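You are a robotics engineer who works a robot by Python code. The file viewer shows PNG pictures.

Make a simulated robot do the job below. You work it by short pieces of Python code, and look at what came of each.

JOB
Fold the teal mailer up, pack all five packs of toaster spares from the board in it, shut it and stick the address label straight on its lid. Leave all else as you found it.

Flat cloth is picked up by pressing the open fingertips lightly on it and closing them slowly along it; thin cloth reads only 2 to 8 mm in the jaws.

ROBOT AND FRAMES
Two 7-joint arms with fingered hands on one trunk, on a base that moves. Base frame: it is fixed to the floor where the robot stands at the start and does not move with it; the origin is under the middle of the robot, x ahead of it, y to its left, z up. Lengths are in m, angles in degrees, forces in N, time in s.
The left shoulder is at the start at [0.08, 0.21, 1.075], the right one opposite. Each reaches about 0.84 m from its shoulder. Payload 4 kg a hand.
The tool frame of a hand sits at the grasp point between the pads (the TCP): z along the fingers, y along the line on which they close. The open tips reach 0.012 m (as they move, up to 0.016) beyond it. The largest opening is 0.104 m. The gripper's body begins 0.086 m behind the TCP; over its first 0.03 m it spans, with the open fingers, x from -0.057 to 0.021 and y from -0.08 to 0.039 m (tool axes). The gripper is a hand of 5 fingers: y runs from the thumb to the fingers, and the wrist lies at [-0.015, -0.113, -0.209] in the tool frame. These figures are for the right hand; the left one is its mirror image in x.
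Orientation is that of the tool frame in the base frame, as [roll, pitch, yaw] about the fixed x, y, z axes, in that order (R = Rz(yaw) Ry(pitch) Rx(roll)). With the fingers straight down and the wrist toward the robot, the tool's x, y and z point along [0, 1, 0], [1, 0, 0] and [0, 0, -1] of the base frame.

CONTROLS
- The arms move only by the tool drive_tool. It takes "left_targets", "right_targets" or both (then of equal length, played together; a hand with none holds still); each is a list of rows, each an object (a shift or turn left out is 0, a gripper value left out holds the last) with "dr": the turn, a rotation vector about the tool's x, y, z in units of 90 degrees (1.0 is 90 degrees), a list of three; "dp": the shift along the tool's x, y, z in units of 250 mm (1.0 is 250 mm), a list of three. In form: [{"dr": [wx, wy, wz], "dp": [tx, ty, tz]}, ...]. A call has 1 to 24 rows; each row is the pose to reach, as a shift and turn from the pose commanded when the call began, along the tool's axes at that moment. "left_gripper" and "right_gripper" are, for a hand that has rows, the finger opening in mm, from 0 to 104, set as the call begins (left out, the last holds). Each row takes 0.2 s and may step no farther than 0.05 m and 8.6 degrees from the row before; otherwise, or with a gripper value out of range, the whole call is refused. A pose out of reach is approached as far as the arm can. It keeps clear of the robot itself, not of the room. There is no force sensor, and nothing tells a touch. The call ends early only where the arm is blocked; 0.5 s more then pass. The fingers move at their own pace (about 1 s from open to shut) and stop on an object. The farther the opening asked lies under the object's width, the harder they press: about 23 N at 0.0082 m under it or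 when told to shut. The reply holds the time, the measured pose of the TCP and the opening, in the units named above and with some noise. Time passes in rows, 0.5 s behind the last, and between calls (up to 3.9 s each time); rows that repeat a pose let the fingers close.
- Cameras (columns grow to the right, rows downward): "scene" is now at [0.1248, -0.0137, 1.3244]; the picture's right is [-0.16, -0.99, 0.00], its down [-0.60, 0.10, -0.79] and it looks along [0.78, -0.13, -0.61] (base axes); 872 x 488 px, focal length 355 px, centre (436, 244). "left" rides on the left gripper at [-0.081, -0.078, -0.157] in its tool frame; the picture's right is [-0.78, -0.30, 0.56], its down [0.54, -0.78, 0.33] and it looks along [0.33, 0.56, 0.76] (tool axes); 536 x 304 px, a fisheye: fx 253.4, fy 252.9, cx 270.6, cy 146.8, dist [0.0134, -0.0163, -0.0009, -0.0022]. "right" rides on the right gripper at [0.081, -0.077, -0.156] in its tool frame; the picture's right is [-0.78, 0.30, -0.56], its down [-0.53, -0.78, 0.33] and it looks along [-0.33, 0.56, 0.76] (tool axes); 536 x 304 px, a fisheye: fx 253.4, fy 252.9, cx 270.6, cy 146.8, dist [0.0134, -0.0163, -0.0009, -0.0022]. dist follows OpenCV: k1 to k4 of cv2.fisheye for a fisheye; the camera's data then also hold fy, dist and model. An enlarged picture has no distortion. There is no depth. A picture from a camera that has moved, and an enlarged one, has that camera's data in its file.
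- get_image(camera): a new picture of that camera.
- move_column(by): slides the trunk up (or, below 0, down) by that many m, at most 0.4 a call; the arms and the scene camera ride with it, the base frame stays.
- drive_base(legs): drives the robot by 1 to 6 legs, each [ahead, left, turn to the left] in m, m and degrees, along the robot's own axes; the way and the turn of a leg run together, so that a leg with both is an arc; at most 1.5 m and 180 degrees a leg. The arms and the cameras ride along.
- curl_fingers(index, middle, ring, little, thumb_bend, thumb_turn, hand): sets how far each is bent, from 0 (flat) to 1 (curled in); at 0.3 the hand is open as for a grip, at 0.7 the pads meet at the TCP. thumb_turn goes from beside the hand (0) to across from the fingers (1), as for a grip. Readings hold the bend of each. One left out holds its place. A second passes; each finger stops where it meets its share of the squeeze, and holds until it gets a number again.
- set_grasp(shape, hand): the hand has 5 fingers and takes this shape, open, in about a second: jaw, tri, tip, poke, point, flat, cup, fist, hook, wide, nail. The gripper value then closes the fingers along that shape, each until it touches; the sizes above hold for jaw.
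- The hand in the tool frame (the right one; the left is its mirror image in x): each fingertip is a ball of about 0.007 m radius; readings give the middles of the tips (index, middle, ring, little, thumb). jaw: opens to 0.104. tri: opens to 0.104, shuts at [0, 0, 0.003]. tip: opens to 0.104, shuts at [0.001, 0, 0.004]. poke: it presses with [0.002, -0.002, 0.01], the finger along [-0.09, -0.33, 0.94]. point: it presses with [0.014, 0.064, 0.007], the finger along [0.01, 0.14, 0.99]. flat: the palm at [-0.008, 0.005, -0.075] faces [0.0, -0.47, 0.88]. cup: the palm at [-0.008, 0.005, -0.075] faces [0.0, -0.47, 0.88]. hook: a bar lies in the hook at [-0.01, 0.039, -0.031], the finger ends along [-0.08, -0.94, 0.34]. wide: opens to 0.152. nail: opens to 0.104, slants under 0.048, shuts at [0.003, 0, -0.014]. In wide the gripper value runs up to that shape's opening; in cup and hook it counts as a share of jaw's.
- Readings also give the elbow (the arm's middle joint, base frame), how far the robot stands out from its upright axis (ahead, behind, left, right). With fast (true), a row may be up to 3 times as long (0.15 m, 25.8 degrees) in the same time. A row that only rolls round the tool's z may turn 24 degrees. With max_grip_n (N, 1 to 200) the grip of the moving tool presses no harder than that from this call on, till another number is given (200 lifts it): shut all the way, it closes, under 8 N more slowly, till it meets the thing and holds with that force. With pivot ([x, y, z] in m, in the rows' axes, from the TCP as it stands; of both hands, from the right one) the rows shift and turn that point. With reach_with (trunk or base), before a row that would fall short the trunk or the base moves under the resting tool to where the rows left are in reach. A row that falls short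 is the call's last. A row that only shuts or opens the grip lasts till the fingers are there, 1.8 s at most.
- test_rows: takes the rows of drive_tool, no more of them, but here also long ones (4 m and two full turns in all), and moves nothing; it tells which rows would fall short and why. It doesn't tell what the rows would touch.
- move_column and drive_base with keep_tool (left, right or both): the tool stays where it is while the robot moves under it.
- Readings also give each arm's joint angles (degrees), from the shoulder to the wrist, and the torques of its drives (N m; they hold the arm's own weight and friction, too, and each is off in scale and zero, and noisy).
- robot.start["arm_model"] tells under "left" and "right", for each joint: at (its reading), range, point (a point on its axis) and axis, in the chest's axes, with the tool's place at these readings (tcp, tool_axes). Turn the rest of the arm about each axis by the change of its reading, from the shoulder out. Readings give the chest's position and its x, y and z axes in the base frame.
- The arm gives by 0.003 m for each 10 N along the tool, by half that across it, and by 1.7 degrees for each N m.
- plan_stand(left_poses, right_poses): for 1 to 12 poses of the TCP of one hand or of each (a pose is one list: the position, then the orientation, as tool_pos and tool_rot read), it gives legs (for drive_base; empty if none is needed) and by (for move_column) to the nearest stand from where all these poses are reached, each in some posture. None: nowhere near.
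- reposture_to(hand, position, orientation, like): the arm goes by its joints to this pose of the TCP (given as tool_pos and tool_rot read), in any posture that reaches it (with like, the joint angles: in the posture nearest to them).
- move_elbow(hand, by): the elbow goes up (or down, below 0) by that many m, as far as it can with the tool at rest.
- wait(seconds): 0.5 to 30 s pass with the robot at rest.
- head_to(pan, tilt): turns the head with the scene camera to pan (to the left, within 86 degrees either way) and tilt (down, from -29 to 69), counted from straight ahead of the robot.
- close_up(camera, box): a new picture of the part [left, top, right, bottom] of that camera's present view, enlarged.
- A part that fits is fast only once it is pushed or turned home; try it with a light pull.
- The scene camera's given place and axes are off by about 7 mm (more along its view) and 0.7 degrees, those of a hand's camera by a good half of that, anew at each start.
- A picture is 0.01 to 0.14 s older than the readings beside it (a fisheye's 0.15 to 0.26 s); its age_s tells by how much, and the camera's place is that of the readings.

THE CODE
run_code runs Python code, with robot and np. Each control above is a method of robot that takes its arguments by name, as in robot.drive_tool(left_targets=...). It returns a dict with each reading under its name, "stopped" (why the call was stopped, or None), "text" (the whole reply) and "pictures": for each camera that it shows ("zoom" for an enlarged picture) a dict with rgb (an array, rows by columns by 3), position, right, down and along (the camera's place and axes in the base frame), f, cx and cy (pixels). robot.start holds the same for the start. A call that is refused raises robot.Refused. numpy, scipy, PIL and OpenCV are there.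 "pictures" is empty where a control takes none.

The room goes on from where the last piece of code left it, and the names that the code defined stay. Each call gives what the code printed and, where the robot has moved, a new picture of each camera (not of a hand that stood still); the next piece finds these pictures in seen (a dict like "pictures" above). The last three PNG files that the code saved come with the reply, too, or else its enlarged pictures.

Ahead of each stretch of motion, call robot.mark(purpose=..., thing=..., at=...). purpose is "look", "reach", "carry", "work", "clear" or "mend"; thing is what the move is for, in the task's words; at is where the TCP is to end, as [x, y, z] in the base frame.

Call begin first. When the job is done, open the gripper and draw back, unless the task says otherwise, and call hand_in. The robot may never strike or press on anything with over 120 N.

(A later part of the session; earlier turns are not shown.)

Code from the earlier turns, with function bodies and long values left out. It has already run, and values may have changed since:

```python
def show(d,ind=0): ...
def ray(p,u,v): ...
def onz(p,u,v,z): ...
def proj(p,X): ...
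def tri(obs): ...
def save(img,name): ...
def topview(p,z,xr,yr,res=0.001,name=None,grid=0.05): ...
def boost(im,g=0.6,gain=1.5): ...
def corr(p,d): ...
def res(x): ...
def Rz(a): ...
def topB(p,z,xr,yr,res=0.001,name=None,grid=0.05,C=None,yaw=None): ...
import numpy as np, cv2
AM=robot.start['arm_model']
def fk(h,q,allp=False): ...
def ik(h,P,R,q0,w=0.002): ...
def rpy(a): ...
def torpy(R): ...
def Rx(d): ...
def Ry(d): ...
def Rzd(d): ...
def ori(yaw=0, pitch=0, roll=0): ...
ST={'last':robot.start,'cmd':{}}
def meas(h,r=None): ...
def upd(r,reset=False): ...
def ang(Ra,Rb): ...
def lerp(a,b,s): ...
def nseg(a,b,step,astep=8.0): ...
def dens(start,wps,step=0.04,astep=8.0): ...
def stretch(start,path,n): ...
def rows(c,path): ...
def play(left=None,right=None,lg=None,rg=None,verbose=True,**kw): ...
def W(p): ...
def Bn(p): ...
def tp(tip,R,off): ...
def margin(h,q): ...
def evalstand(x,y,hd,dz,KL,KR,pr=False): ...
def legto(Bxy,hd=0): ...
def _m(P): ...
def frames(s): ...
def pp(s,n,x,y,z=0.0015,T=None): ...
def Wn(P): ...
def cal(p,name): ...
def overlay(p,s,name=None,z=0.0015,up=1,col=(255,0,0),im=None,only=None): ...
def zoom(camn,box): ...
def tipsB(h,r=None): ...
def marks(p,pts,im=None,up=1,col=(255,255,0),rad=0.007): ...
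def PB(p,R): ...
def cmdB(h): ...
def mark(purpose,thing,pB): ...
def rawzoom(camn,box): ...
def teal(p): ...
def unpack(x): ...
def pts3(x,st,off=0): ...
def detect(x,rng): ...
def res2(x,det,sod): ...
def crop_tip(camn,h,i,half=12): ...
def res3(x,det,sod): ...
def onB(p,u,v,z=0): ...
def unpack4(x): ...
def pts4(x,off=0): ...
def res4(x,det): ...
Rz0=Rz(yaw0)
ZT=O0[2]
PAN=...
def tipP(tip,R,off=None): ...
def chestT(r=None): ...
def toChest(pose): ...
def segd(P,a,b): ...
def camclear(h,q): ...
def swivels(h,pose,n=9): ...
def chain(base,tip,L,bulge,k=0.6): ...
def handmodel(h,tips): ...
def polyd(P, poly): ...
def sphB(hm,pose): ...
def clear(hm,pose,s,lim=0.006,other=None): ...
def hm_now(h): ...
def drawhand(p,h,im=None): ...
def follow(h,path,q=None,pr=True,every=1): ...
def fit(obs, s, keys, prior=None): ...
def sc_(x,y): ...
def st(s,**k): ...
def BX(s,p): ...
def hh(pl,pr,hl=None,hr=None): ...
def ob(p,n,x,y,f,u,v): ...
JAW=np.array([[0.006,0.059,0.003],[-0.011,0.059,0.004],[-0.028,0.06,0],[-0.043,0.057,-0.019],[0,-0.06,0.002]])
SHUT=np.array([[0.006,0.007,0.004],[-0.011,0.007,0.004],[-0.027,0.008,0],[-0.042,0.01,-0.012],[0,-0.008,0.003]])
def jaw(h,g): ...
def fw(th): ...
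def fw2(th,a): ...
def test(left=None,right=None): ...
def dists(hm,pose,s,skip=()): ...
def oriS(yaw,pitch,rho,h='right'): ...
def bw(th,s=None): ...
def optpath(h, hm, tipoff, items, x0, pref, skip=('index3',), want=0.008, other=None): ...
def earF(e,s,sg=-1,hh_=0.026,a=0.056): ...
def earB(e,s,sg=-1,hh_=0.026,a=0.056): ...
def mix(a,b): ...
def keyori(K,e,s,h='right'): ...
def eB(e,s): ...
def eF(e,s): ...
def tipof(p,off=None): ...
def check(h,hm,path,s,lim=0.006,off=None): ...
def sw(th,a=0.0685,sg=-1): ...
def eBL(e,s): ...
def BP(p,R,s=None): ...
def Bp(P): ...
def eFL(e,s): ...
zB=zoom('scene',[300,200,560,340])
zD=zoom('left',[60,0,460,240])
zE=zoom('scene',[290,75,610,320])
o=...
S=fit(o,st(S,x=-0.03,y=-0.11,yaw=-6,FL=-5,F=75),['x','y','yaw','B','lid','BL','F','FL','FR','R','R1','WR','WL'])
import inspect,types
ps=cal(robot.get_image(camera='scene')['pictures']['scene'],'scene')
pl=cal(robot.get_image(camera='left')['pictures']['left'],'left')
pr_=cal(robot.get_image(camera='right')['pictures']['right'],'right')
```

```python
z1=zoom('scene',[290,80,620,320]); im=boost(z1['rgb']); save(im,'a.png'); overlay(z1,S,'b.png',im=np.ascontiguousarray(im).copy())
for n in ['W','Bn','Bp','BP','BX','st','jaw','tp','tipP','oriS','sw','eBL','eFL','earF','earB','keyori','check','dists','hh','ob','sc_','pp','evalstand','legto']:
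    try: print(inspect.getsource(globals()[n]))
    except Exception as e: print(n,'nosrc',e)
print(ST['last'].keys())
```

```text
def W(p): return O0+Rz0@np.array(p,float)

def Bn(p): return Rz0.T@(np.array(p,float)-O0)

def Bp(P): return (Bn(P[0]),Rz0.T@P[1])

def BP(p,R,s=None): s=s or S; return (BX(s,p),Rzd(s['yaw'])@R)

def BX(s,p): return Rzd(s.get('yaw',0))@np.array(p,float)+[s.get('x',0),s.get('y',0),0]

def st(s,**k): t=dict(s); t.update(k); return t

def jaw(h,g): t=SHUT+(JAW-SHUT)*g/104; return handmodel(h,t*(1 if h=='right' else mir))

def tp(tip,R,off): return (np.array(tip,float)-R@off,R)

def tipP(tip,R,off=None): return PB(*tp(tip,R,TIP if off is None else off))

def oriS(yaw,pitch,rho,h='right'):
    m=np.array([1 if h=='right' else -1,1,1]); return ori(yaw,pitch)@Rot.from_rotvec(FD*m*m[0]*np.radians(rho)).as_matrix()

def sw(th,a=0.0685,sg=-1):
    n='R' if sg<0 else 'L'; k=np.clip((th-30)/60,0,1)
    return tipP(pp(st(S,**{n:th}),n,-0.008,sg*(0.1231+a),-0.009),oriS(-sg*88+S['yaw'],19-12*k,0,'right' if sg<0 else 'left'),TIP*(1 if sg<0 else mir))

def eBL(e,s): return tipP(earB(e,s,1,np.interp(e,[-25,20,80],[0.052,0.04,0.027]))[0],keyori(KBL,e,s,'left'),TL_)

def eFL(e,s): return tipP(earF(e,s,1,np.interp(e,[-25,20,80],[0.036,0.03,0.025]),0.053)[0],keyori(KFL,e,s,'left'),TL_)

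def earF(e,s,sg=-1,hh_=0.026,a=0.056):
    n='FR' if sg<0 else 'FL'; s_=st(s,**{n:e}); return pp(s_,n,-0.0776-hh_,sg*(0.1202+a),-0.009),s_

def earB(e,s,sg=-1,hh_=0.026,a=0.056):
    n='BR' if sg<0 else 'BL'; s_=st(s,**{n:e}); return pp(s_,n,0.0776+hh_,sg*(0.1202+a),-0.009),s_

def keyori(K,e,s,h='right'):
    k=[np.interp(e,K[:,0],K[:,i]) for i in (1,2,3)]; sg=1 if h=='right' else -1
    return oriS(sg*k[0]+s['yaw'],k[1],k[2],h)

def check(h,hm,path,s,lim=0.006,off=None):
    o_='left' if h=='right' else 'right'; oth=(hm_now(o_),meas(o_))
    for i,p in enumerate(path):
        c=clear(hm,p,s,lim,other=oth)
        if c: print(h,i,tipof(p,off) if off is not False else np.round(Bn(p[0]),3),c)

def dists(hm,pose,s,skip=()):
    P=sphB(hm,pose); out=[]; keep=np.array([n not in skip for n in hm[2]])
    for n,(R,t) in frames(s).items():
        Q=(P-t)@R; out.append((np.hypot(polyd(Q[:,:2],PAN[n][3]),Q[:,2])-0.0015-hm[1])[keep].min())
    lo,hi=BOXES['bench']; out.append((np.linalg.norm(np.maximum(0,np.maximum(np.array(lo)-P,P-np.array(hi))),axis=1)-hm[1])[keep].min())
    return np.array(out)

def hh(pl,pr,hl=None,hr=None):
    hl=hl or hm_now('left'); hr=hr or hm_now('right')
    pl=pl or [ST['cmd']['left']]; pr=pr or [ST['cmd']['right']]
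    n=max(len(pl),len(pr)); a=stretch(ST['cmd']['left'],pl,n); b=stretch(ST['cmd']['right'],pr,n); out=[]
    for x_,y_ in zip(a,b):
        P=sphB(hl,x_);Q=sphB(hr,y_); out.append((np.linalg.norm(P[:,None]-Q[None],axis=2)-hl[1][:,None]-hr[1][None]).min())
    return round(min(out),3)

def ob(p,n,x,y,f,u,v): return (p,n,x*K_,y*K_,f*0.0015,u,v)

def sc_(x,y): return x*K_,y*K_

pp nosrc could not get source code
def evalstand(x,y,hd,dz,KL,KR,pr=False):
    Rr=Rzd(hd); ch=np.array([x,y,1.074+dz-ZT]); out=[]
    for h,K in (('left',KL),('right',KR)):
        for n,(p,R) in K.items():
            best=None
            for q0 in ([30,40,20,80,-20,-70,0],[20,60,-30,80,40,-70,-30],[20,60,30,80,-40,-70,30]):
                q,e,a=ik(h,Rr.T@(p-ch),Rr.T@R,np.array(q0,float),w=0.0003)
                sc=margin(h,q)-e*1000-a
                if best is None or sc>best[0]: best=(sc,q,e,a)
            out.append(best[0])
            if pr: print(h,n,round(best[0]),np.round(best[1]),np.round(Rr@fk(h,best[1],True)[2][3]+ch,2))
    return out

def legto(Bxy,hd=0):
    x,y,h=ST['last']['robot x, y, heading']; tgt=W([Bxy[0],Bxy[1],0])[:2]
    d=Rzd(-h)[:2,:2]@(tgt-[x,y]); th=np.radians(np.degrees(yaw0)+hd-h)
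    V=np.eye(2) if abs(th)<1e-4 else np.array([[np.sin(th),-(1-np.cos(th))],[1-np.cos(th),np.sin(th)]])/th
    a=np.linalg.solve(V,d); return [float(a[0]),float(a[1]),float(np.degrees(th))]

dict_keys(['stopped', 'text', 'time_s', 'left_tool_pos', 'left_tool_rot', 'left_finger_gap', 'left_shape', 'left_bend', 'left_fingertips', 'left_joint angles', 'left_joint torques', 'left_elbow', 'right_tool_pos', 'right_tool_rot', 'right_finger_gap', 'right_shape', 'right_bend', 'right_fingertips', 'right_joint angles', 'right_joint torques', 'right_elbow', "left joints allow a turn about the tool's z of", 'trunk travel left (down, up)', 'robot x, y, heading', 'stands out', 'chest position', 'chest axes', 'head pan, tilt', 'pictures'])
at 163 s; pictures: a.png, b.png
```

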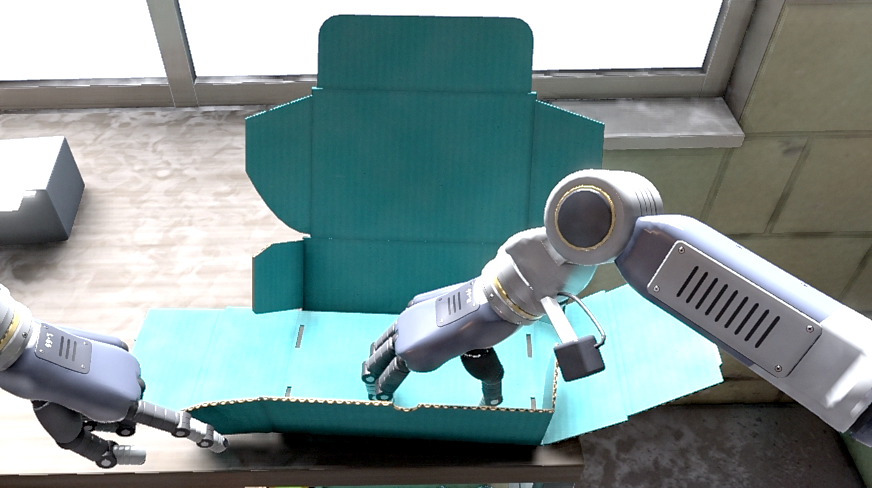

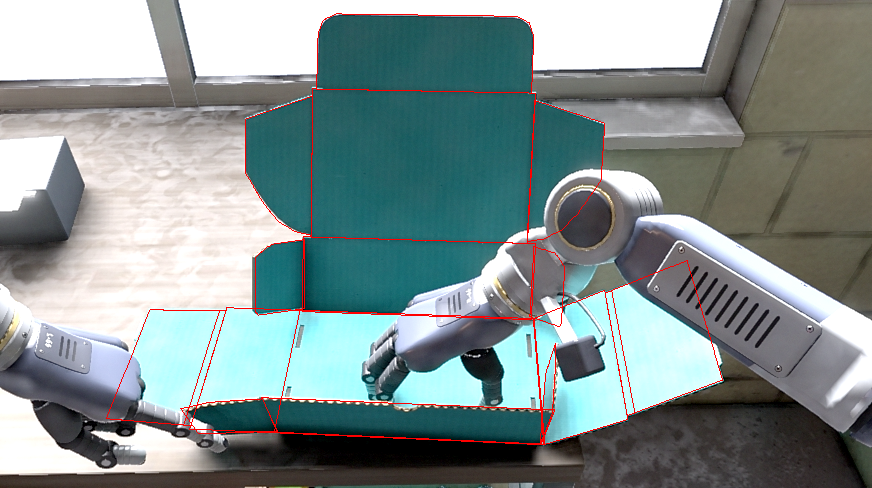

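```python
def earpose(s,n='BL',a=0.053,h=0.045,rho=25,off=0.0):
    T=frames(s); R,t=T[n]; sx=1 if n[0]=='B' else -1; sy=1 if n[1]=='L' else -1
    p=pp(s,n,sx*(0.0776+h),sy*(0.1202+a),off,T)
    y=R[:,2]; z=-np.cos(np.radians(rho))*sx*R[:,0]-np.sin(np.radians(rho))*sy*R[:,1]
    return PB(p,np.c_[np.cross(y,z),y,z])
print(JAW,SHUT)
print('pp check',pp(S,'BL',0.0776,0.1202,0),pp(S,'BL',0.0785,0.1215,0), PAN['BL'][1], PAN['B'][1], PAN['R'][1],PAN['R1'][1],PAN['R2'][1],PAN['R2'][3])
oth=(hm_now('right'),meas('right'))
for rho in (20,30):
  for B_,e,g in ((51,85,80),(51,85,3),(65,90,3),(78,95,3),(91,98,3)):
    s_=st(S,B=B_,BL=e if g<10 else 60); P=earpose(st(S,B=B_,BL=e),rho=rho)
    q=follow('left',[P],pr=False)[-1]
    print(rho,B_,e,np.round(Bn(P[0]),3),clear(jaw('left',g),P,s_,0.01,other=oth),np.round(q),round(camclear('left',q),3))
print(ST['last']['left_joint angles'],ST['last']['right_joint angles'],AM['left']['range'],ST['last']['trunk travel left (down, up)'])
```

```text
[[ 0.006  0.059  0.003]
 [-0.011  0.059  0.004]
 [-0.028  0.06   0.   ]
 [-0.043  0.057 -0.019]
 [ 0.    -0.06   0.002]] [[ 0.006  0.007  0.004]
 [-0.011  0.007  0.004]
 [-0.027  0.008  0.   ]
 [-0.042  0.01  -0.012]
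 [ 0.    -0.008  0.003]]
pp check [0.0539 0.0024 0.0015] [0.0537 0.0031 0.0029] (0.0, 0.12015371841720811) (0.07763018021194104, 0.0) (0.0, -0.12312047689664535) (0.0, -0.20173957660173214) (0.0, -0.20866201305375234) [(-0.07367450223935806, -0.20866201305375234), (-0.0704110679119771, -0.28332543478625616), (0.0704110679119771, -0.28332543478625616), (0.07367450223935806, -0.20866201305375234)]
20 51 85 [0.042 0.008 0.07 ]  [   3.   85.  -79.    3.  117. -100.  -89.] 0.048
20 51 85 [0.042 0.008 0.07 ] B:little3:10 BL:middle3:-1 [   3.   85.  -79.    3.  117. -100.  -89.] 0.048
20 65 90 [0.025 0.005 0.065] B:little3:9 BL:middle3:-1 [ 14.  83. -83.  28. 118. -87. -81.] 0.071
20 78 95 [0.011 0.001 0.056] B:little3:8 BL:thumb3:-1 lid:little3:9 [ 30.  81. -87.  59. 111. -66. -70.] 0.101
20 91 98 [ 0.    -0.001  0.046] B:little3:7 BL:index3:-1 lid:little3:8 [ 39.  80. -92.  78. 100. -47. -63.] 0.114
30 51 85 [0.042 0.008 0.07 ]  [  3.  85. -78.   3. 117. -97. -94.] 0.053
30 51 85 [0.042 0.008 0.07 ] BL:middle3:-1 [  3.  85. -78.   3. 117. -97. -94.] 0.053
30 65 90 [0.025 0.005 0.065] BL:index3:-1 [ 24.  82. -83.  46. 115. -75. -79.] 0.088
30 78 95 [0.011 0.001 0.056] BL:thumb3:-1 [ 36.  81. -89.  70. 105. -55. -69.] 0.11
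30 91 98 [ 0.    -0.001  0.046] BL:index3:-1 [ 43.  79. -96.  86.  89. -38. -58.] 0.116
[64.0, 89.8, -101.4, 93.0, 111.2, -63.0, -56.9] [29.9, 66.8, -79.6, 75.4, 93.7, -68.4, -52.2] [[-107.0, 107.0], [-66.0, 124.0], [-147.0, 147.0], [2.0, 147.0], [-164.0, 164.0], [-115.0, 115.0], [-172.0, 172.0]] [-0.45, 0.39]
at 163 s; pictures: none, as the robot has not moved
```

```python
from scipy.optimize import brentq
def sidepts(th,ph,r,a,sg=-1,X=-0.018,s=None):
    # box-frame points of the fingertip (on the inner panel) and the thumb (on the outer wall); ph = total bend at the ridge
    n='R' if sg<0 else 'L'; b1=ph/2; s_=dict(x=0,y=0,yaw=0); s_.update({n:th,n+'1':b1,n+'2':ph-b1})
    T=frames(s_)
    return pp(s_,n+'2',X,sg*(0.20866+r),-0.009,T),pp(s_,n,X,sg*(0.1231+a),-0.010,T)
def jawpose(Pf,pitch,g,sg=-1,s=None,roll=0):
    R=ori(-sg*90,pitch); off=np.array([0,0.007+0.052*g/104,0.004])
    return PB(*BP(Pf-R@off,R,s))
def rollpose(th,ph,r,g,sg=-1,X=-0.018,s=None):
    D=0.015+g/1000
    a=brentq(lambda a:np.linalg.norm(np.subtract(*sidepts(th,ph,r,a,sg,X)))-D,-0.1,0.0786 if ph<110 else max(0.0,sidepts(th,ph,r,0,sg,X)[0][2]))
    Pf,Pt=sidepts(th,ph,r,a,sg,X); d=Pf-Pt; pitch=np.degrees(np.arctan2(d[2],-sg*d[1]))
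    return jawpose(Pf,pitch,g,sg,s),a,pitch
for g in (85,70,55,40):
    print('g',g)
    for th,ph in ((65,32),(75,52),(85,65),(90,80),(90,100),(90,120),(90,135),(90,150),(90,165)):
        try:
            P,a,pitch=rollpose(th,ph,0.05,g); 
            s_=st(S,R=th,R1=ph/2,R2=ph/2,B=90,BR=90,FR=90,BL=98)
            print('  ',th,ph,'a %.3f pitch %.0f'%(a,pitch),np.round(Bn(P[0]),3),clear(jaw('right',g),P,s_,0.004))
        except Exception as e: print('  ',th,ph,'-')
```

```text
g 85
   65 32 a 0.037 pitch 97 [-0.062 -0.268  0.081] R:thumb3:2 R2:middle3:-0
   75 52 a 0.034 pitch 77 [-0.06  -0.244  0.082] R:thumb3:2 R2:middle3:-0
   85 65 a 0.030 pitch 61 [-0.059 -0.225  0.077] R:thumb3:2 R2:middle3:0
   90 80 a 0.023 pitch 52 [-0.058 -0.215  0.067] R:thumb3:1 R2:middle3:-0
   90 100 a 0.008 pitch 49 [-0.058 -0.213  0.05 ] R:thumb3:1 R2:middle3:-0 bench:thumb3:2
   90 120 a -0.012 pitch 50 [-0.058 -0.214  0.031] R1:index1:4 R2:middle3:-0 bench:thumb3:-10
   90 135 a -0.029 pitch 54 [-0.058 -0.217  0.016] FR:index1:-5 BR:little2:-2 R:index1:-9 R1:little2:-10 R2:little2:-9 bench:thumb3:-10
   90 150 a -0.045 pitch 60 [-0.059 -0.222  0.002] FR:index1:-8 BR:little2:-7 R:ring1:-10 R1:middle1:-6 R2:index2:-9 bench:thumb3:-8
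   90 165 a -0.059 pitch 67 [-0.059 -0.227 -0.009] FR:index2:-8 BR:ring2:-10 R:middle2:-10 R2:ring3:-9
g 70
   65 32 a 0.053 pitch 94 [-0.062 -0.271  0.088] R:thumb3:2 R2:middle3:-0
   75 52 a 0.052 pitch 72 [-0.06  -0.246  0.091] R:thumb3:1 R2:middle3:-0
   85 65 a 0.049 pitch 54 [-0.059 -0.226  0.087] R:thumb3:1 R2:middle3:0
   90 80 a 0.043 pitch 43 [-0.058 -0.215  0.077] R:thumb3:1 R2:middle3:-0
   90 100 a 0.030 pitch 39 [-0.058 -0.212  0.061] R:thumb3:1 R2:middle3:-0
   90 120 a 0.009 pitch 41 [-0.058 -0.214  0.042] R:thumb3:1 R2:middle3:-0 bench:thumb3:3
   90 135 a -0.010 pitch 47 [-0.058 -0.217  0.026] R:index1:0 R1:little2:-1 R2:little3:-1 bench:thumb3:-10
   90 150 a -0.027 pitch 54 [-0.058 -0.221  0.011] FR:index1:-5 BR:little2:-8 R:ring1:-9 R1:middle1:-10 R2:index1:-10 bench:thumb3:-10
   90 165 a -0.042 pitch 63 [-0.059 -0.227 -0.001] FR:index2:-8 BR:little3:-7 R:ring2:-10 R1:middle2:-1 R2:middle2:-9 bench:thumb3:-9
g 55
   65 32 a 0.070 pitch 89 [-0.062 -0.275  0.096] R:thumb3:1 R2:middle3:-0
   75 52 a 0.071 pitch 63 [-0.06  -0.248  0.101] R:thumb3:1 R1:thumb3:3 R2:middle3:0
   85 65 a 0.071 pitch 43 [-0.059 -0.226  0.098] R:thumb3:1 R1:thumb3:3 R2:middle3:-0
   90 80 a 0.069 pitch 27 [-0.058 -0.214  0.091] FR:thumb3:4 R:thumb3:1 R1:thumb3:3 R2:middle3:-0
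   90 100 a 0.060 pitch 19 [-0.058 -0.211  0.077] FR:thumb3:3 R:thumb3:1 R2:middle3:-0
   90 120 a 0.036 pitch 24 [-0.058 -0.213  0.056] FR:thumb3:4 R:thumb3:1 R2:middle3:0
   90 135 a 0.013 pitch 34 [-0.058 -0.216  0.038] FR:thumb3:4 R:thumb3:1 R2:middle3:0
   90 150 a -0.008 pitch 45 [-0.058 -0.221  0.022] base:thumb3:3 FR:index1:0 BR:little2:2 R:index1:-4 R1:little2:-7 R2:little2:-7 bench:thumb3:-10
   90 165 a -0.025 pitch 57 [-0.059 -0.227  0.008] FR:index1:-8 BR:little2:-9 R:index1:-10 R1:middle1:-7 R2:middle1:-9 bench:thumb3:-10
g 40
   65 32 -
   75 52 -
   85 65 -
   90 80 -
   90 100 -
   90 120 -
   90 135 -
   90 150 a 0.018 pitch 26 [-0.058 -0.22   0.035] FR:thumb3:4 R:thumb3:1 R2:middle3:0
   90 165 a -0.006 pitch 46 [-0.059 -0.226  0.019] base:thumb3:2 FR:index1:-7 BR:little2:-6 R:index1:-9 R1:index1:-11 R2:little2:-9 bench:thumb3:-10
at 163 s; pictures: none, as the robot has not moved
```

```python
KR={'start':jawpose(sidepts(30,0,0.05,0)[0],70,70),'mid':jawpose(sidepts(55,20,0.05,0)[0],72,70),'p52':rollpose(75,52,0.05,70)[0],'p100':rollpose(90,100,0.05,70)[0],'end':PB(*BP([-0.018,-0.120,0.028],ori(90,0))),'up':PB(*BP([-0.018,-0.15,0.14],ori(90,15)))}
KL={'a':earpose(st(S,B=51,BL=85),rho=39),'b':earpose(st(S,B=78,BL=95),rho=39),'c':earpose(st(S,B=92,BL=98),rho=39)}
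for k,v in KR.items(): print(k,np.round(Bn(v[0]),3))
print(ZT, ST['last']['chest position'], Bn(ST['last']['chest position']))
def ev(dX,dY,dz,KL,KR,hd=0):
    c,Rc=chestT(); c=c+Rz0@np.array([dX,dY,dz]); Rc=Rzd(hd)@Rc
    for h,K in (('left',KL),('right',KR)):
        q=np.array(ST['last'][h+'_joint angles'],float)
        for n,(p,R) in K.items():
            q,e,a=ik(h,Rc.T@(p-c),Rc.T@R,q,w=0.02); q,e,a=ik(h,Rc.T@(p-c),Rc.T@R,q,w=0.002)
            print('  ',h,n,np.round(q),f'e{e*1000:.0f} cam{camclear(h,q):.3f}',np.round(Bn(Rc@fk(h,q,True)[2][3]+c),2))
for d in ((0,0,0),(0.06,0,0),(0.05,0,-0.06),(0,0,-0.1)):
    print(d); ev(*d,KL,KR)
```

```text
start [-0.07  -0.373  0.023]
mid [-0.066 -0.319  0.079]
p52 [-0.06  -0.246  0.091]
p100 [-0.058 -0.212  0.061]
end [-0.059 -0.23   0.028]
up [-0.061 -0.26   0.14 ]
0.7599855139450911 [0.2333, -0.3647, 1.0783] [-0.5834 -0.0972  0.3183]
(0, 0, 0)
   left a [ 13.  83. -80.  23. 118. -87. -91.] e0 cam0.069 [-0.22  0.2   0.28]
   left b [ 40.  73. -83.  79.  89. -53. -66.] e0 cam0.111 [-0.3   0.31  0.23]
   left c [ 48.  62. -86.  92.  66. -42. -59.] e0 cam0.115 [-0.34  0.32  0.18]
   right start [  43.   57.  -77.   13.  163. -114. -116.] e12 cam0.051 [-0.34 -0.49  0.15]
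   right mid [  40.   52.  -50.   25.  144. -110. -105.] e0 cam0.039 [-0.34 -0.47  0.12]
   right p52 [ 36.  44. -41.  41. 134. -99. -99.] e0 cam0.051 [-0.36 -0.44  0.09]
   right p100 [ 41.  49. -53.  62. 112. -83. -83.] e0 cam0.075 [-0.36 -0.46  0.11]
   right end [ 38.  64. -71.  72.  91. -79. -60.] e0 cam0.091 [-0.31 -0.49  0.18]
   right up [ 46.  71. -63.  72. 110. -85. -63.] e0 cam0.082 [-0.32 -0.52  0.21]
(0.06, 0, 0)
   left a [ 28.  81. -83.  52. 118. -80. -78.] e0 cam0.082 [-0.19  0.27  0.27]
   left b [ 48.  71. -87.  94.  83. -52. -57.] e0 cam0.113 [-0.27  0.33  0.22]
   left c [ 57.  58. -91. 106.  57. -45. -52.] e0 cam0.115 [-0.32  0.34  0.16]
   right start [  55.   53.  -85.   26.  163. -114. -116.] e3 cam0.051 [-0.33 -0.52  0.14]
   right mid [  59.   46.  -68.   48.  150. -104. -102.] e0 cam0.047 [-0.36 -0.5   0.1 ]
   right p52 [ 54.  36. -57.  60. 138. -95. -96.] e0 cam0.058 [-0.36 -0.45  0.07]
   right p100 [ 56.  44. -66.  78. 114. -80. -79.] e0 cam0.081 [-0.35 -0.49  0.1 ]
   right end [ 49.  63. -78.  88.  91. -77. -53.] e0 cam0.098 [-0.29 -0.52  0.18]
   right up [ 56.  69. -67.  88. 111. -83. -58.] e0 cam0.089 [-0.31 -0.55  0.2 ]
(0.05, 0, -0.06)
   left a [ 26.  87. -80.  49. 120. -85. -76.] e0 cam0.075 [-0.19  0.26  0.24]
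   left b [ 46.  79. -81.  93.  90. -56. -55.] e0 cam0.111 [-0.26  0.34  0.2 ]
   left c [ 53.  69. -85. 107.  65. -48. -47.] e0 cam0.115 [-0.3   0.35  0.15]
   right start [  55.   49.  -55.   36.  142. -114. -100.] e0 cam0.029 [-0.34 -0.5   0.05]
   right mid [  55.   43.  -48.   56.  139. -103.  -88.] e0 cam0.042 [-0.36 -0.48  0.03]
   right p52 [ 48.  36. -44.  67. 133. -93. -84.] e0 cam0.060 [-0.36 -0.44  0.01]
   right p100 [ 51.  47. -56.  81. 112. -83. -70.] e0 cam0.081 [-0.34 -0.48  0.05]
   right end [ 46.  69. -71.  87.  96. -82. -49.] e0 cam0.096 [-0.28 -0.52  0.15]
   right up [ 52.  76. -62.  84. 116. -86. -53.] e0 cam0.089 [-0.3  -0.55  0.18]
(0, 0, -0.1)
   left a [ 13.  93. -79.  22. 121. -95. -85.] e0 cam0.057 [-0.22  0.2   0.23]
   left b [ 39.  84. -76.  80.  96. -61. -61.] e0 cam0.107 [-0.28  0.31  0.18]
   left c [ 46.  77. -79.  96.  75. -49. -52.] e0 cam0.115 [-0.32  0.33  0.14]
   right start [  45.   58.  -49.   26.  143. -114.  -98.] e0 cam0.026 [-0.34 -0.49  0.05]
   right mid [  44.   51.  -38.   47.  138. -102.  -85.] e0 cam0.043 [-0.36 -0.47  0.02]
   right p52 [ 37.  45. -32.  58. 132. -93. -81.] e0 cam0.061 [-0.35 -0.44 -0.01]
   right p100 [ 40.  56. -47.  70. 113. -85. -68.] e0 cam0.079 [-0.33 -0.48  0.04]
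   right end [ 38.  76. -67.  74.  99. -86. -52.] e0 cam0.090 [-0.29 -0.5   0.14]
   right up [ 44.  84. -59.  69. 118. -90. -56.] e0 cam0.083 [-0.31 -0.53  0.17]
at 163 s; pictures: none, as the robot has not moved
```

```python
def jawpose(Pf,pitch,g,sg=-1,s=None,yaw=90):
    R=ori(-sg*yaw,pitch); off=np.array([0,0.007+0.052*g/104,0.004])
    return PB(*BP(Pf-R@off,R,s))
KR={'start':jawpose(sidepts(28,0,0.05,0)[0],62,70,yaw=60),'mid':jawpose(sidepts(55,20,0.05,0)[0],68,70,yaw=75),'p52':rollpose(75,52,0.05,70)[0],'p100':rollpose(90,100,0.05,70)[0],'end':PB(*BP([-0.018,-0.120,0.028],ori(90,0)))}
for k,v in KR.items(): print(k,np.round(Bn(v[0]),3))
print(clear(jaw('right',70),KR['start'],S,0.02))
for d in ((0,0,0),(0.07,-0.05,0),(0.09,-0.08,0),(0.07,0,0)):
    print(d); ev(*d,KL,KR)
```

```text
start [-0.082 -0.376  0.022]
mid [-0.071 -0.321  0.081]
p52 [-0.06  -0.246  0.091]
p100 [-0.058 -0.212  0.061]
end [-0.059 -0.23   0.028]
R2:middle2:8
(0, 0, 0)
   left a [ 13.  83. -80.  23. 118. -87. -91.] e0 cam0.069 [-0.22  0.2   0.28]
   left b [ 40.  73. -83.  79.  89. -53. -66.] e0 cam0.111 [-0.3   0.31  0.23]
   left c [ 48.  62. -86.  92.  66. -42. -59.] e0 cam0.115 [-0.34  0.32  0.18]
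   right start [  67.   30.  -45.   58.  121.  -87. -100.] e0 cam0.072 [-0.47 -0.44  0.05]
   right mid [ 53.  36. -41.  54. 128. -93. -96.] e0 cam0.060 [-0.42 -0.45  0.07]
   right p52 [  35.   43.  -37.   41.  132. -100.  -98.] e0 cam0.050 [-0.36 -0.43  0.09]
   right p100 [ 40.  48. -51.  62. 110. -84. -83.] e0 cam0.074 [-0.36 -0.46  0.11]
   right end [ 38.  63. -69.  72.  90. -80. -60.] e0 cam0.090 [-0.31 -0.49  0.18]
(0.07, -0.05, 0)
   left a [ 35.  81. -84.  55. 119. -83. -82.] e0 cam0.077 [-0.2   0.25  0.27]
   left b [ 57.  71. -87.  96.  88. -54. -66.] e0 cam0.111 [-0.3   0.31  0.22]
   left c [ 67.  60. -93. 108.  67. -44. -63.] e0 cam0.115 [-0.35  0.31  0.17]
   right start [ 77.  10. -41.  78. 105. -94. -93.] e0 cam0.058 [-0.44 -0.4   0.02]
   right mid [ 67.  20. -47.  77. 119. -92. -89.] e0 cam0.062 [-0.42 -0.45  0.03]
   right p52 [ 47.  27. -47.  68. 128. -92. -92.] e0 cam0.062 [-0.36 -0.46  0.05]
   right p100 [ 49.  36. -58.  84. 103. -79. -74.] e0 cam0.085 [-0.34 -0.5   0.07]
   right end [ 41.  57. -72.  91.  82. -79. -46.] e0 cam0.100 [-0.27 -0.54  0.15]
(0.09, -0.08, 0)
   left a [ 42.  81. -85.  60. 120. -83. -83.] e0 cam0.076 [-0.21  0.24  0.27]
   left b [ 64.  71. -88.  99.  91. -55. -70.] e0 cam0.109 [-0.31  0.29  0.22]
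   left c [ 76.  60. -95. 110.  73. -44. -70.] e0 cam0.114 [-0.37  0.29  0.17]
   right start [ 71.   2. -30.  85.  99. -97. -92.] e0 cam0.052 [-0.43 -0.38  0.02]
   right mid [ 64.  11. -41.  84. 112. -93. -87.] e0 cam0.059 [-0.41 -0.43  0.02]
   right p52 [ 47.  21. -46.  74. 123. -89. -91.] e0 cam0.066 [-0.36 -0.47  0.03]
   right p100 [ 47.  30. -57.  90.  97. -78. -70.] e0 cam0.087 [-0.33 -0.5   0.05]
   right end [ 38.  52. -70.  95.  76. -81. -40.] e0 cam0.103 [-0.25 -0.55  0.13]
(0.07, 0, 0)
   left a [ 30.  81. -84.  56. 118. -79. -77.] e0 cam0.084 [-0.19  0.28  0.27]
   left b [ 49.  71. -87.  97.  81. -52. -56.] e0 cam0.113 [-0.26  0.34  0.22]
   left c [ 58.  58. -92. 108.  55. -45. -51.] e0 cam0.115 [-0.32  0.34  0.16]
   right start [ 82.  19. -46.  71. 112. -96. -95.] e0 cam0.056 [-0.44 -0.4   0.03]
   right mid [ 71.  27. -51.  70. 125. -95. -90.] e0 cam0.055 [-0.41 -0.43  0.05]
   right p52 [ 53.  32. -51.  63. 133. -97. -93.] e0 cam0.053 [-0.36 -0.44  0.06]
   right p100 [ 56.  41. -62.  81. 110. -83. -78.] e0 cam0.078 [-0.35 -0.48  0.08]
   right end [ 50.  60. -76.  90.  88. -79. -52.] e0 cam0.096 [-0.29 -0.52  0.16]
at 163 s; pictures: none, as the robot has not moved
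```

```python
cl=cmdB('left'); print(np.round(cl[0],3),np.round(cl[1],2),tipsB('left').round(3))
G0=earpose(st(S,B=51,BL=90),rho=40,a=0.053,h=0.046)
gB=Bp(G0); print(np.round(gB[0],3),np.round(gB[1],2))
mid=lerp(ST['cmd']['left'],G0,0.6); M=(W([-0.075,0.07,0.15]),mid[1])
out1=(ST['cmd']['left'][0]+Rz0@np.array([-0.015,0.015,0.045]),lerp(ST['cmd']['left'],G0,0.15)[1])
pA=dens(ST['cmd']['left'],[out1,M],step=0.04)
pre=(G0[0]+np.array([0,0,0.06])+Rz0@np.array([-0.012,0.004,0]),G0[1])
pB_=dens(M,[pre,(G0[0],G0[1],0.025)],step=0.04)
print(len(pA),len(pB_))
check('left',hm_now('left'),pA,S,0.01,off=False); print('--'); check('left',jaw('left',104),[M],S,0.02,off=False);check('left',jaw('left',80),pB_,S,0.008,off=False)
_=follow('left',pA+pB_,every=2); test(left=pA+pB_)
```

```text
[-0.144  0.154  0.035] [[ 0.98  0.19 -0.04]
 [ 0.19 -0.96  0.19]
 [ 0.   -0.19 -0.98]] [[-0.136  0.054  0.04 ]
 [-0.132  0.152  0.092]
 [-0.118  0.156  0.097]
 [-0.106  0.158  0.101]
 [-0.155  0.115  0.054]]
[0.042 0.003 0.071] [[ 1.   -0.07  0.02]
 [-0.07 -1.   -0.  ]
 [ 0.02  0.   -1.  ]]
6 7
--
left 5 [0.038 0.005 0.091] BL:thumb3:4
left 6 [0.042 0.003 0.071] BL:thumb3:6
0 [ 67.  87. -95.  94. 109. -70. -57.] e0 cam0.102 elbow [-0.4   0.39  0.31]
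2 [ 63.  86. -86.  92. 110. -78. -56.] e0 cam0.095 elbow [-0.39  0.39  0.3 ]
4 [ 51.  87. -80.  82. 112. -81. -56.] e0 cam0.092 elbow [-0.33  0.36  0.3 ]
6 [ 39.  88. -78.  69. 112. -83. -60.] e0 cam0.087 elbow [-0.28  0.31  0.3 ]
8 [ 27.  87. -76.  50. 112. -85. -69.] e0 cam0.078 elbow [-0.25  0.26  0.3 ]
10 [ 18.  85. -74.  36. 110. -86. -78.] e0 cam0.073 elbow [-0.23  0.22  0.29]
12 [ 16.  81. -73.  31. 108. -84. -82.] e0 cam0.075 elbow [-0.22  0.21  0.27]
every row is in reach
left fingertips at the last pose, as now bent (base frame): [[0.763, -0.07, 0.854], [0.74, 0.033, 0.887], [0.752, 0.042, 0.894], [0.763, 0.047, 0.898], [0.731, -0.013, 0.856]]
at 163 s; pictures: scene
```

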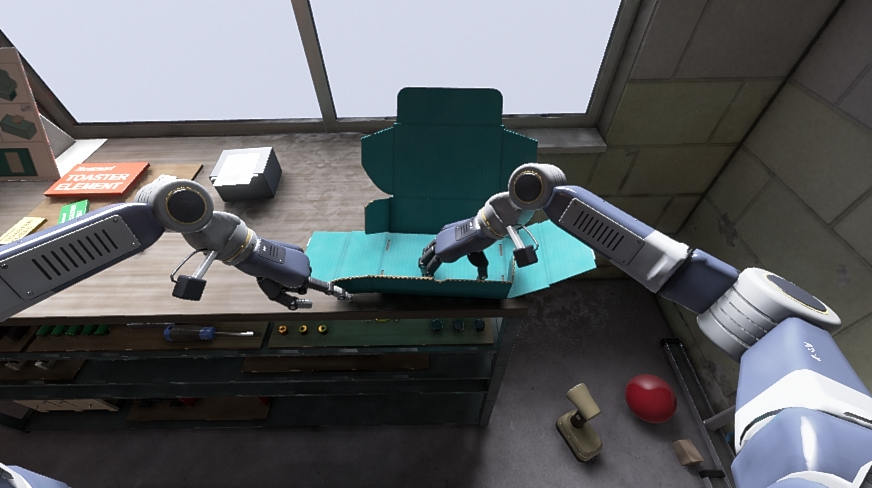

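```python
mark('reach','back-left ear of the mailer',gB[0])
cr=cmdB('right'); pr0=cr[0].copy(); pr0[2]=0.009
play(left=pA,right=[PB(pr0,cr[1])]*len(pA))
upd(robot.set_grasp(shape='jaw',hand='left'))
r=play(left=pB_,lg=88)
print(tipsB('left').round(3))
z1=zoom('scene',[290,80,620,320]); im=boost(z1['rgb']); overlay(z1,S,'a.png',im=np.ascontiguousarray(im).copy(),only=['BL','B','F','base'])
```

```text
left err mm (bench axes) [ 1.1 -0.  -1.5] deg 0.3 gap 0.0504 q [45.9, 97.2, -88.4, 76.1, 124.3, -75.8, -59.7]
right err mm (bench axes) [-0.1  0.6  5.3] deg 0.3 gap 0.0754 q [29.7, 67.0, -79.4, 75.4, 93.6, -68.5, -52.1]
left err mm (bench axes) [ 1.3 -1.1 -1.6] deg 0.4 gap 0.0873 q [16.5, 86.2, -88.9, 31.7, 123.4, -80.2, -82.9]
[[ 0.034 -0.048  0.065]
 [ 0.05  -0.049  0.065]
 [ 0.066 -0.051  0.069]
 [ 0.082 -0.053  0.085]
 [ 0.046  0.054  0.066]]
at 168 s; pictures: scene, left, a.png
```

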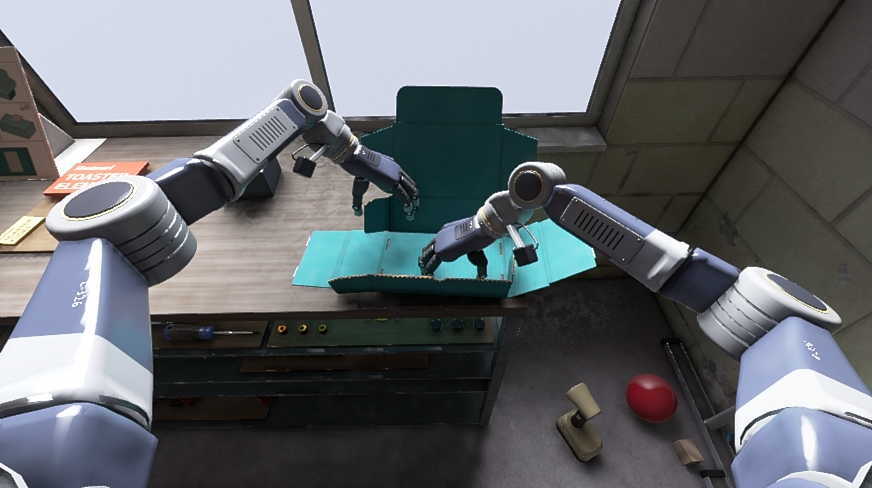

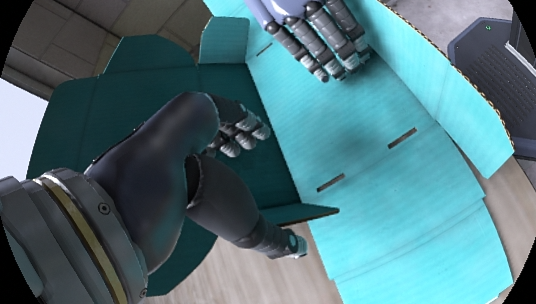

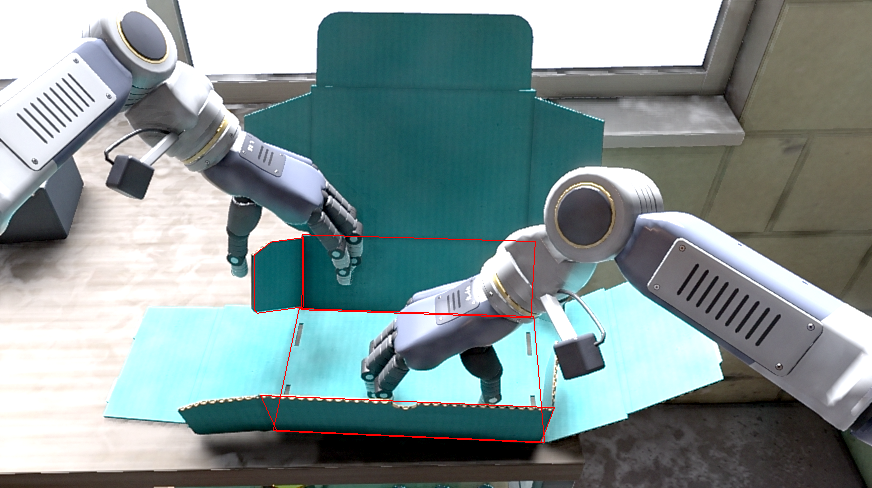

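```python
def earG(B_,e,s=None): return earpose(st(s or S,B=B_,BL=e),rho=40,a=0.053,h=0.046)
mark('work','back wall of the mailer, held by its left ear',Bp(earG(76,95))[0])
r=play(left=[ST['cmd']['left']],lg=0)
print(r['left_finger_gap'],np.round(r['left_fingertips'],4))
pth=[earG(b,np.interp(b,[51,76],[90,95])) for b in np.linspace(51,76,6)[1:]]
r=play(left=pth)
print(np.round(r['left_fingertips'],4))
S1=st(S,B=76,BL=95)
z1=zoom('scene',[290,60,620,320]); im=boost(z1['rgb']); overlay(z1,S1,'a.png',im=np.ascontiguousarray(im).copy())
```

```text
left err mm (bench axes) [ 1.2 -1.3 -1.9] deg 0.2 gap 0.0 q [16.4, 86.1, -88.9, 31.5, 123.4, -80.4, -83.3]
0.0 [[-0.0089  0.0013  0.0025]
 [ 0.0081  0.0037  0.0042]
 [ 0.0267  0.0025  0.0002]
 [ 0.0427  0.0415 -0.0122]
 [-0.002  -0.0097  0.0018]]
left err mm (bench axes) [ 0.5 -0.3  1.5] deg 0.3 gap 0.0 q [38.9, 87.3, -97.4, 77.5, 108.9, -42.5, -69.3]
[[-0.0078  0.0021  0.0031]
 [ 0.0104  0.003   0.0042]
 [ 0.0267  0.0025  0.0002]
 [ 0.0426  0.042  -0.0118]
 [-0.0006 -0.0104  0.0019]]
at 174 s; pictures: scene, left, a.png
```

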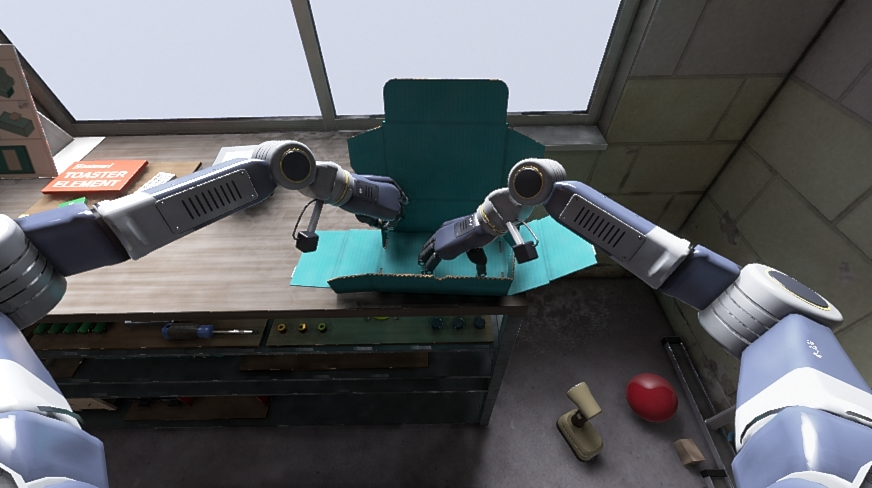

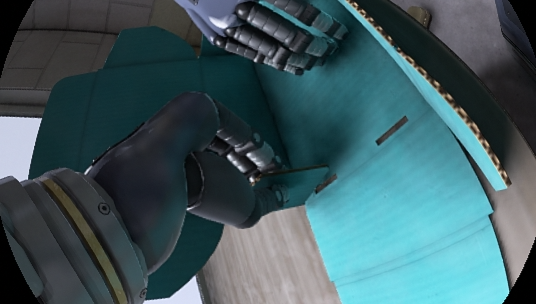

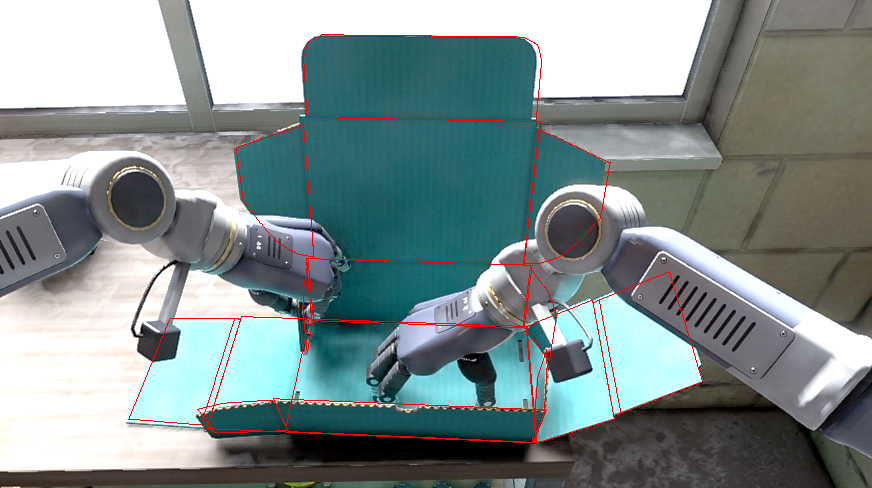

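```python
S=st(S,B=76,BL=95)
cr=cmdB('right'); y0=S['yaw']
P1=PB(*BP([-0.04,-0.035,0.105],ori(90,3)))
P2=PB(*BP([-0.035,-0.21,0.155],ori(80,25)))
P3=jawpose(np.array([-0.018,-0.283,0.105]),52,70,yaw=64)
P4=jawpose(np.array([-0.018,-0.270,0.070]),60,70,yaw=60)
P5=jawpose(sidepts(33,0,0.05,0)[0],62,70,yaw=60)
pA=dens(ST['cmd']['right'],[P1,P2,P3,P4,P5],step=0.045)
print(len(pA)); check('right',jaw('right',70),pA,S,0.012,off=False)
keys=[(40,6,63,62,76),(48,13,66,68,76),(56,22,69,74,77),(63,32,71,80,81),(70,43,72,86,84)]
pR=[jawpose(sidepts(th,ph,0.05,0)[0],pi,70,yaw=yw) for th,ph,pi,yw,b in keys]
k2=[(75,52,86),(80,58,89),(85,65,91),(88,72,92)]
pR+=[rollpose(th,ph,0.05,70)[0] for th,ph,b in k2]
sts=[(k[0],k[1],k[-1]) for k in keys+k2]
pL=[earG(b,np.interp(b,[76,92],[95,98])) for th,ph,b in sts]
prev=pA[-1]
for P,PL,(th,ph,b) in zip(pR,pL,sts):
    s_=st(S,R=th,R1=ph/2,R2=ph/2,B=b,BR=88,FR=88,BL=97)
    print(th,ph,b,np.round(Bn(P[0]),3),round(np.linalg.norm(P[0]-prev[0]),3),round(ang(P[1],prev[1]),1),clear(jaw('right',70),P,s_,0.008,other=(hm_now('left'),PL))); prev=P
_=follow('right',pA+pR,every=2); test(right=pA+pR)
```

```text
15
right 14 [-0.081 -0.371  0.033] R2:index2:-3
40 6 76 [-0.079 -0.358  0.051] 0.022 2.2 R2:index2:-7
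48 13 76 [-0.075 -0.34   0.068] 0.026 6.7 R2:index3:-2
56 22 77 [-0.071 -0.316  0.082] 0.028 6.7 R2:index3:-1
63 32 81 [-0.067 -0.292  0.091] 0.027 6.3 R2:index3:-0
70 43 84 [-0.063 -0.265  0.093] 0.027 6.1 R2:index3:0
75 52 86 [-0.06  -0.246  0.091] 0.019 4.0 R:thumb3:1 R2:middle3:-0
80 58 89 [-0.06  -0.236  0.09 ] 0.01 8.4 R:thumb3:1 R2:middle3:-0
85 65 91 [-0.059 -0.226  0.087] 0.011 8.7 FR:thumb3:6 R:thumb3:1 R2:middle3:0
88 72 92 [-0.058 -0.219  0.083] 0.008 6.3 FR:thumb3:3 R:thumb3:1 R2:middle3:-0
0 [ 30.  70. -77.  76.  96. -70. -49.] e0 cam0.105 elbow [-0.28 -0.47  0.2 ]
2 [ 31.  77. -73.  78. 100. -74. -44.] e0 cam0.105 elbow [-0.27 -0.48  0.23]
4 [ 45.  72. -69.  82. 106. -75. -51.] e0 cam0.100 elbow [-0.32 -0.53  0.21]
6 [ 56.  68. -64.  81. 113. -80. -59.] e0 cam0.092 elbow [-0.37 -0.55  0.19]
8 [ 65.  60. -60.  77. 116. -82. -68.] e0 cam0.083 elbow [-0.42 -0.55  0.15]
10 [ 70.  47. -54.  70. 118. -85. -80.] e0 cam0.073 elbow [-0.45 -0.51  0.09]
12 [ 70.  37. -47.  62. 119. -88. -91.] e0 cam0.069 elbow [-0.46 -0.48  0.06]
14 [ 66.  28. -42.  63. 118. -86. -96.] e0 cam0.072 elbow [-0.47 -0.43  0.04]
16 [ 58.  32. -39.  61. 123. -89. -93.] e0 cam0.067 elbow [-0.44 -0.44  0.05]
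18 [ 45.  37. -36.  53. 128. -95. -94.] e0 cam0.057 elbow [-0.4  -0.44  0.06]
20 [  35.   43.  -35.   43.  130. -100.  -96.] e0 cam0.049 elbow [-0.36 -0.43  0.08]
22 [ 39.  45. -43.  57. 120. -90. -88.] e0 cam0.064 elbow [-0.36 -0.45  0.09]
23 [ 40.  47. -47.  60. 117. -87. -85.] e0 cam0.070 elbow [-0.36 -0.46  0.09]
every row is in reach
right fingertips at the last pose, as now bent (base frame): [[0.734, -0.196, 0.874], [0.749, -0.188, 0.874], [0.765, -0.183, 0.877], [0.783, -0.186, 0.887], [0.764, -0.247, 0.808]]
at 174 s; pictures: scene
```

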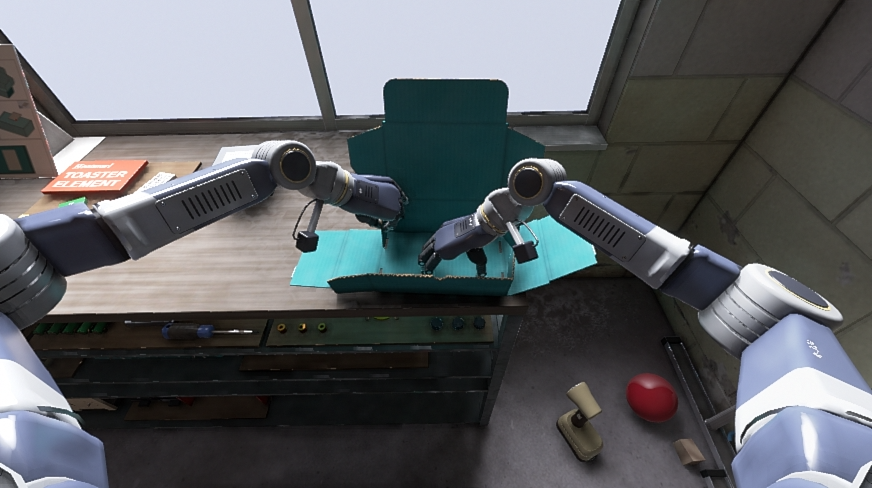

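```python
P3=jawpose(np.array([-0.018,-0.283,0.105]),56,70,yaw=64)
P4=jawpose(np.array([-0.018,-0.268,0.064]),68,70,yaw=60)
pA=dens(ST['cmd']['right'],[P1,P2,P3,P4],step=0.045)
check('right',jaw('right',70),pA,S,0.010,off=False)
mark('reach','right side flap of the mailer',Bp(P4)[0])
r=play(right=pA,rg=70)
z1=zoom('scene',[330,60,690,340]); im=boost(z1['rgb']); overlay(z1,S,'a.png',im=np.ascontiguousarray(im).copy())
```

```text
right err mm (bench axes) [ 0.2 -0.7  2.1] deg 0.3 gap 0.071 q [67.2, 33.0, -47.8, 52.6, 130.1, -89.7, -103.3]
at 178 s; pictures: scene, right, a.png
```

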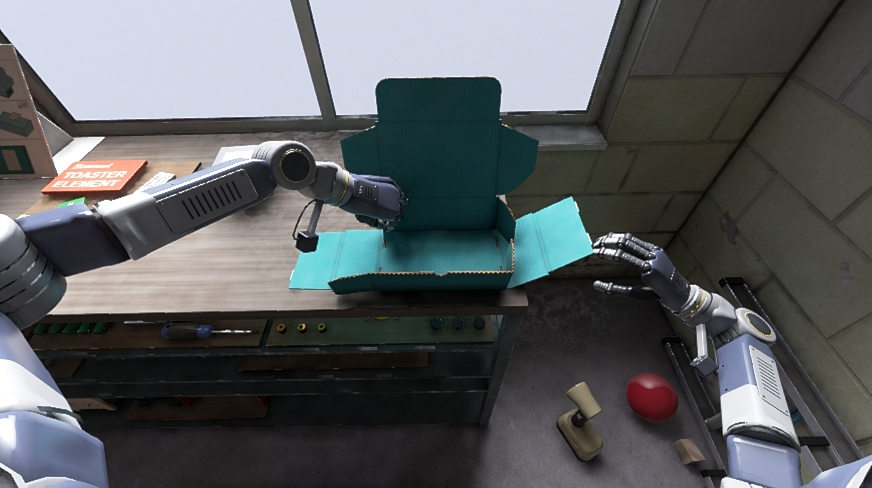

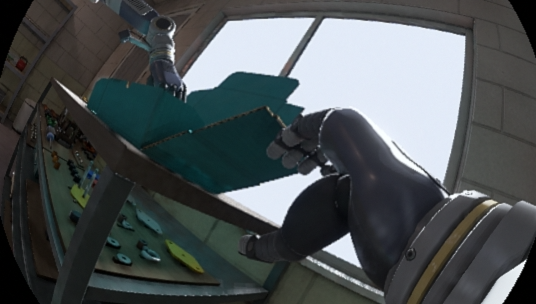

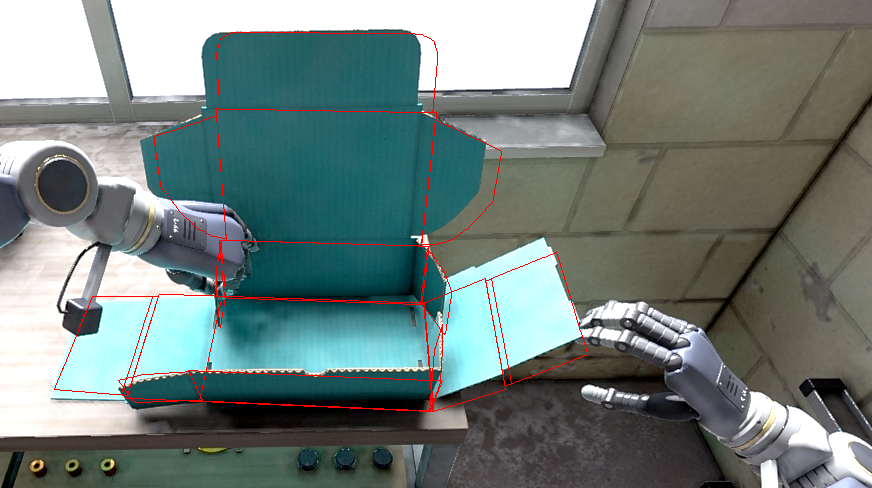

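```python
z1=zoom('scene',[330,170,610,310]); im=boost(z1['rgb']); save(im,'a.png')
z2=zoom('scene',[320,60,560,220]); save(boost(z2['rgb']),'b.png')
z3=zoom('right',[70,40,330,230]); save(boost(z3['rgb']),'c.png')
```

```text
at 178 s; pictures: a.png, b.png, c.png
```

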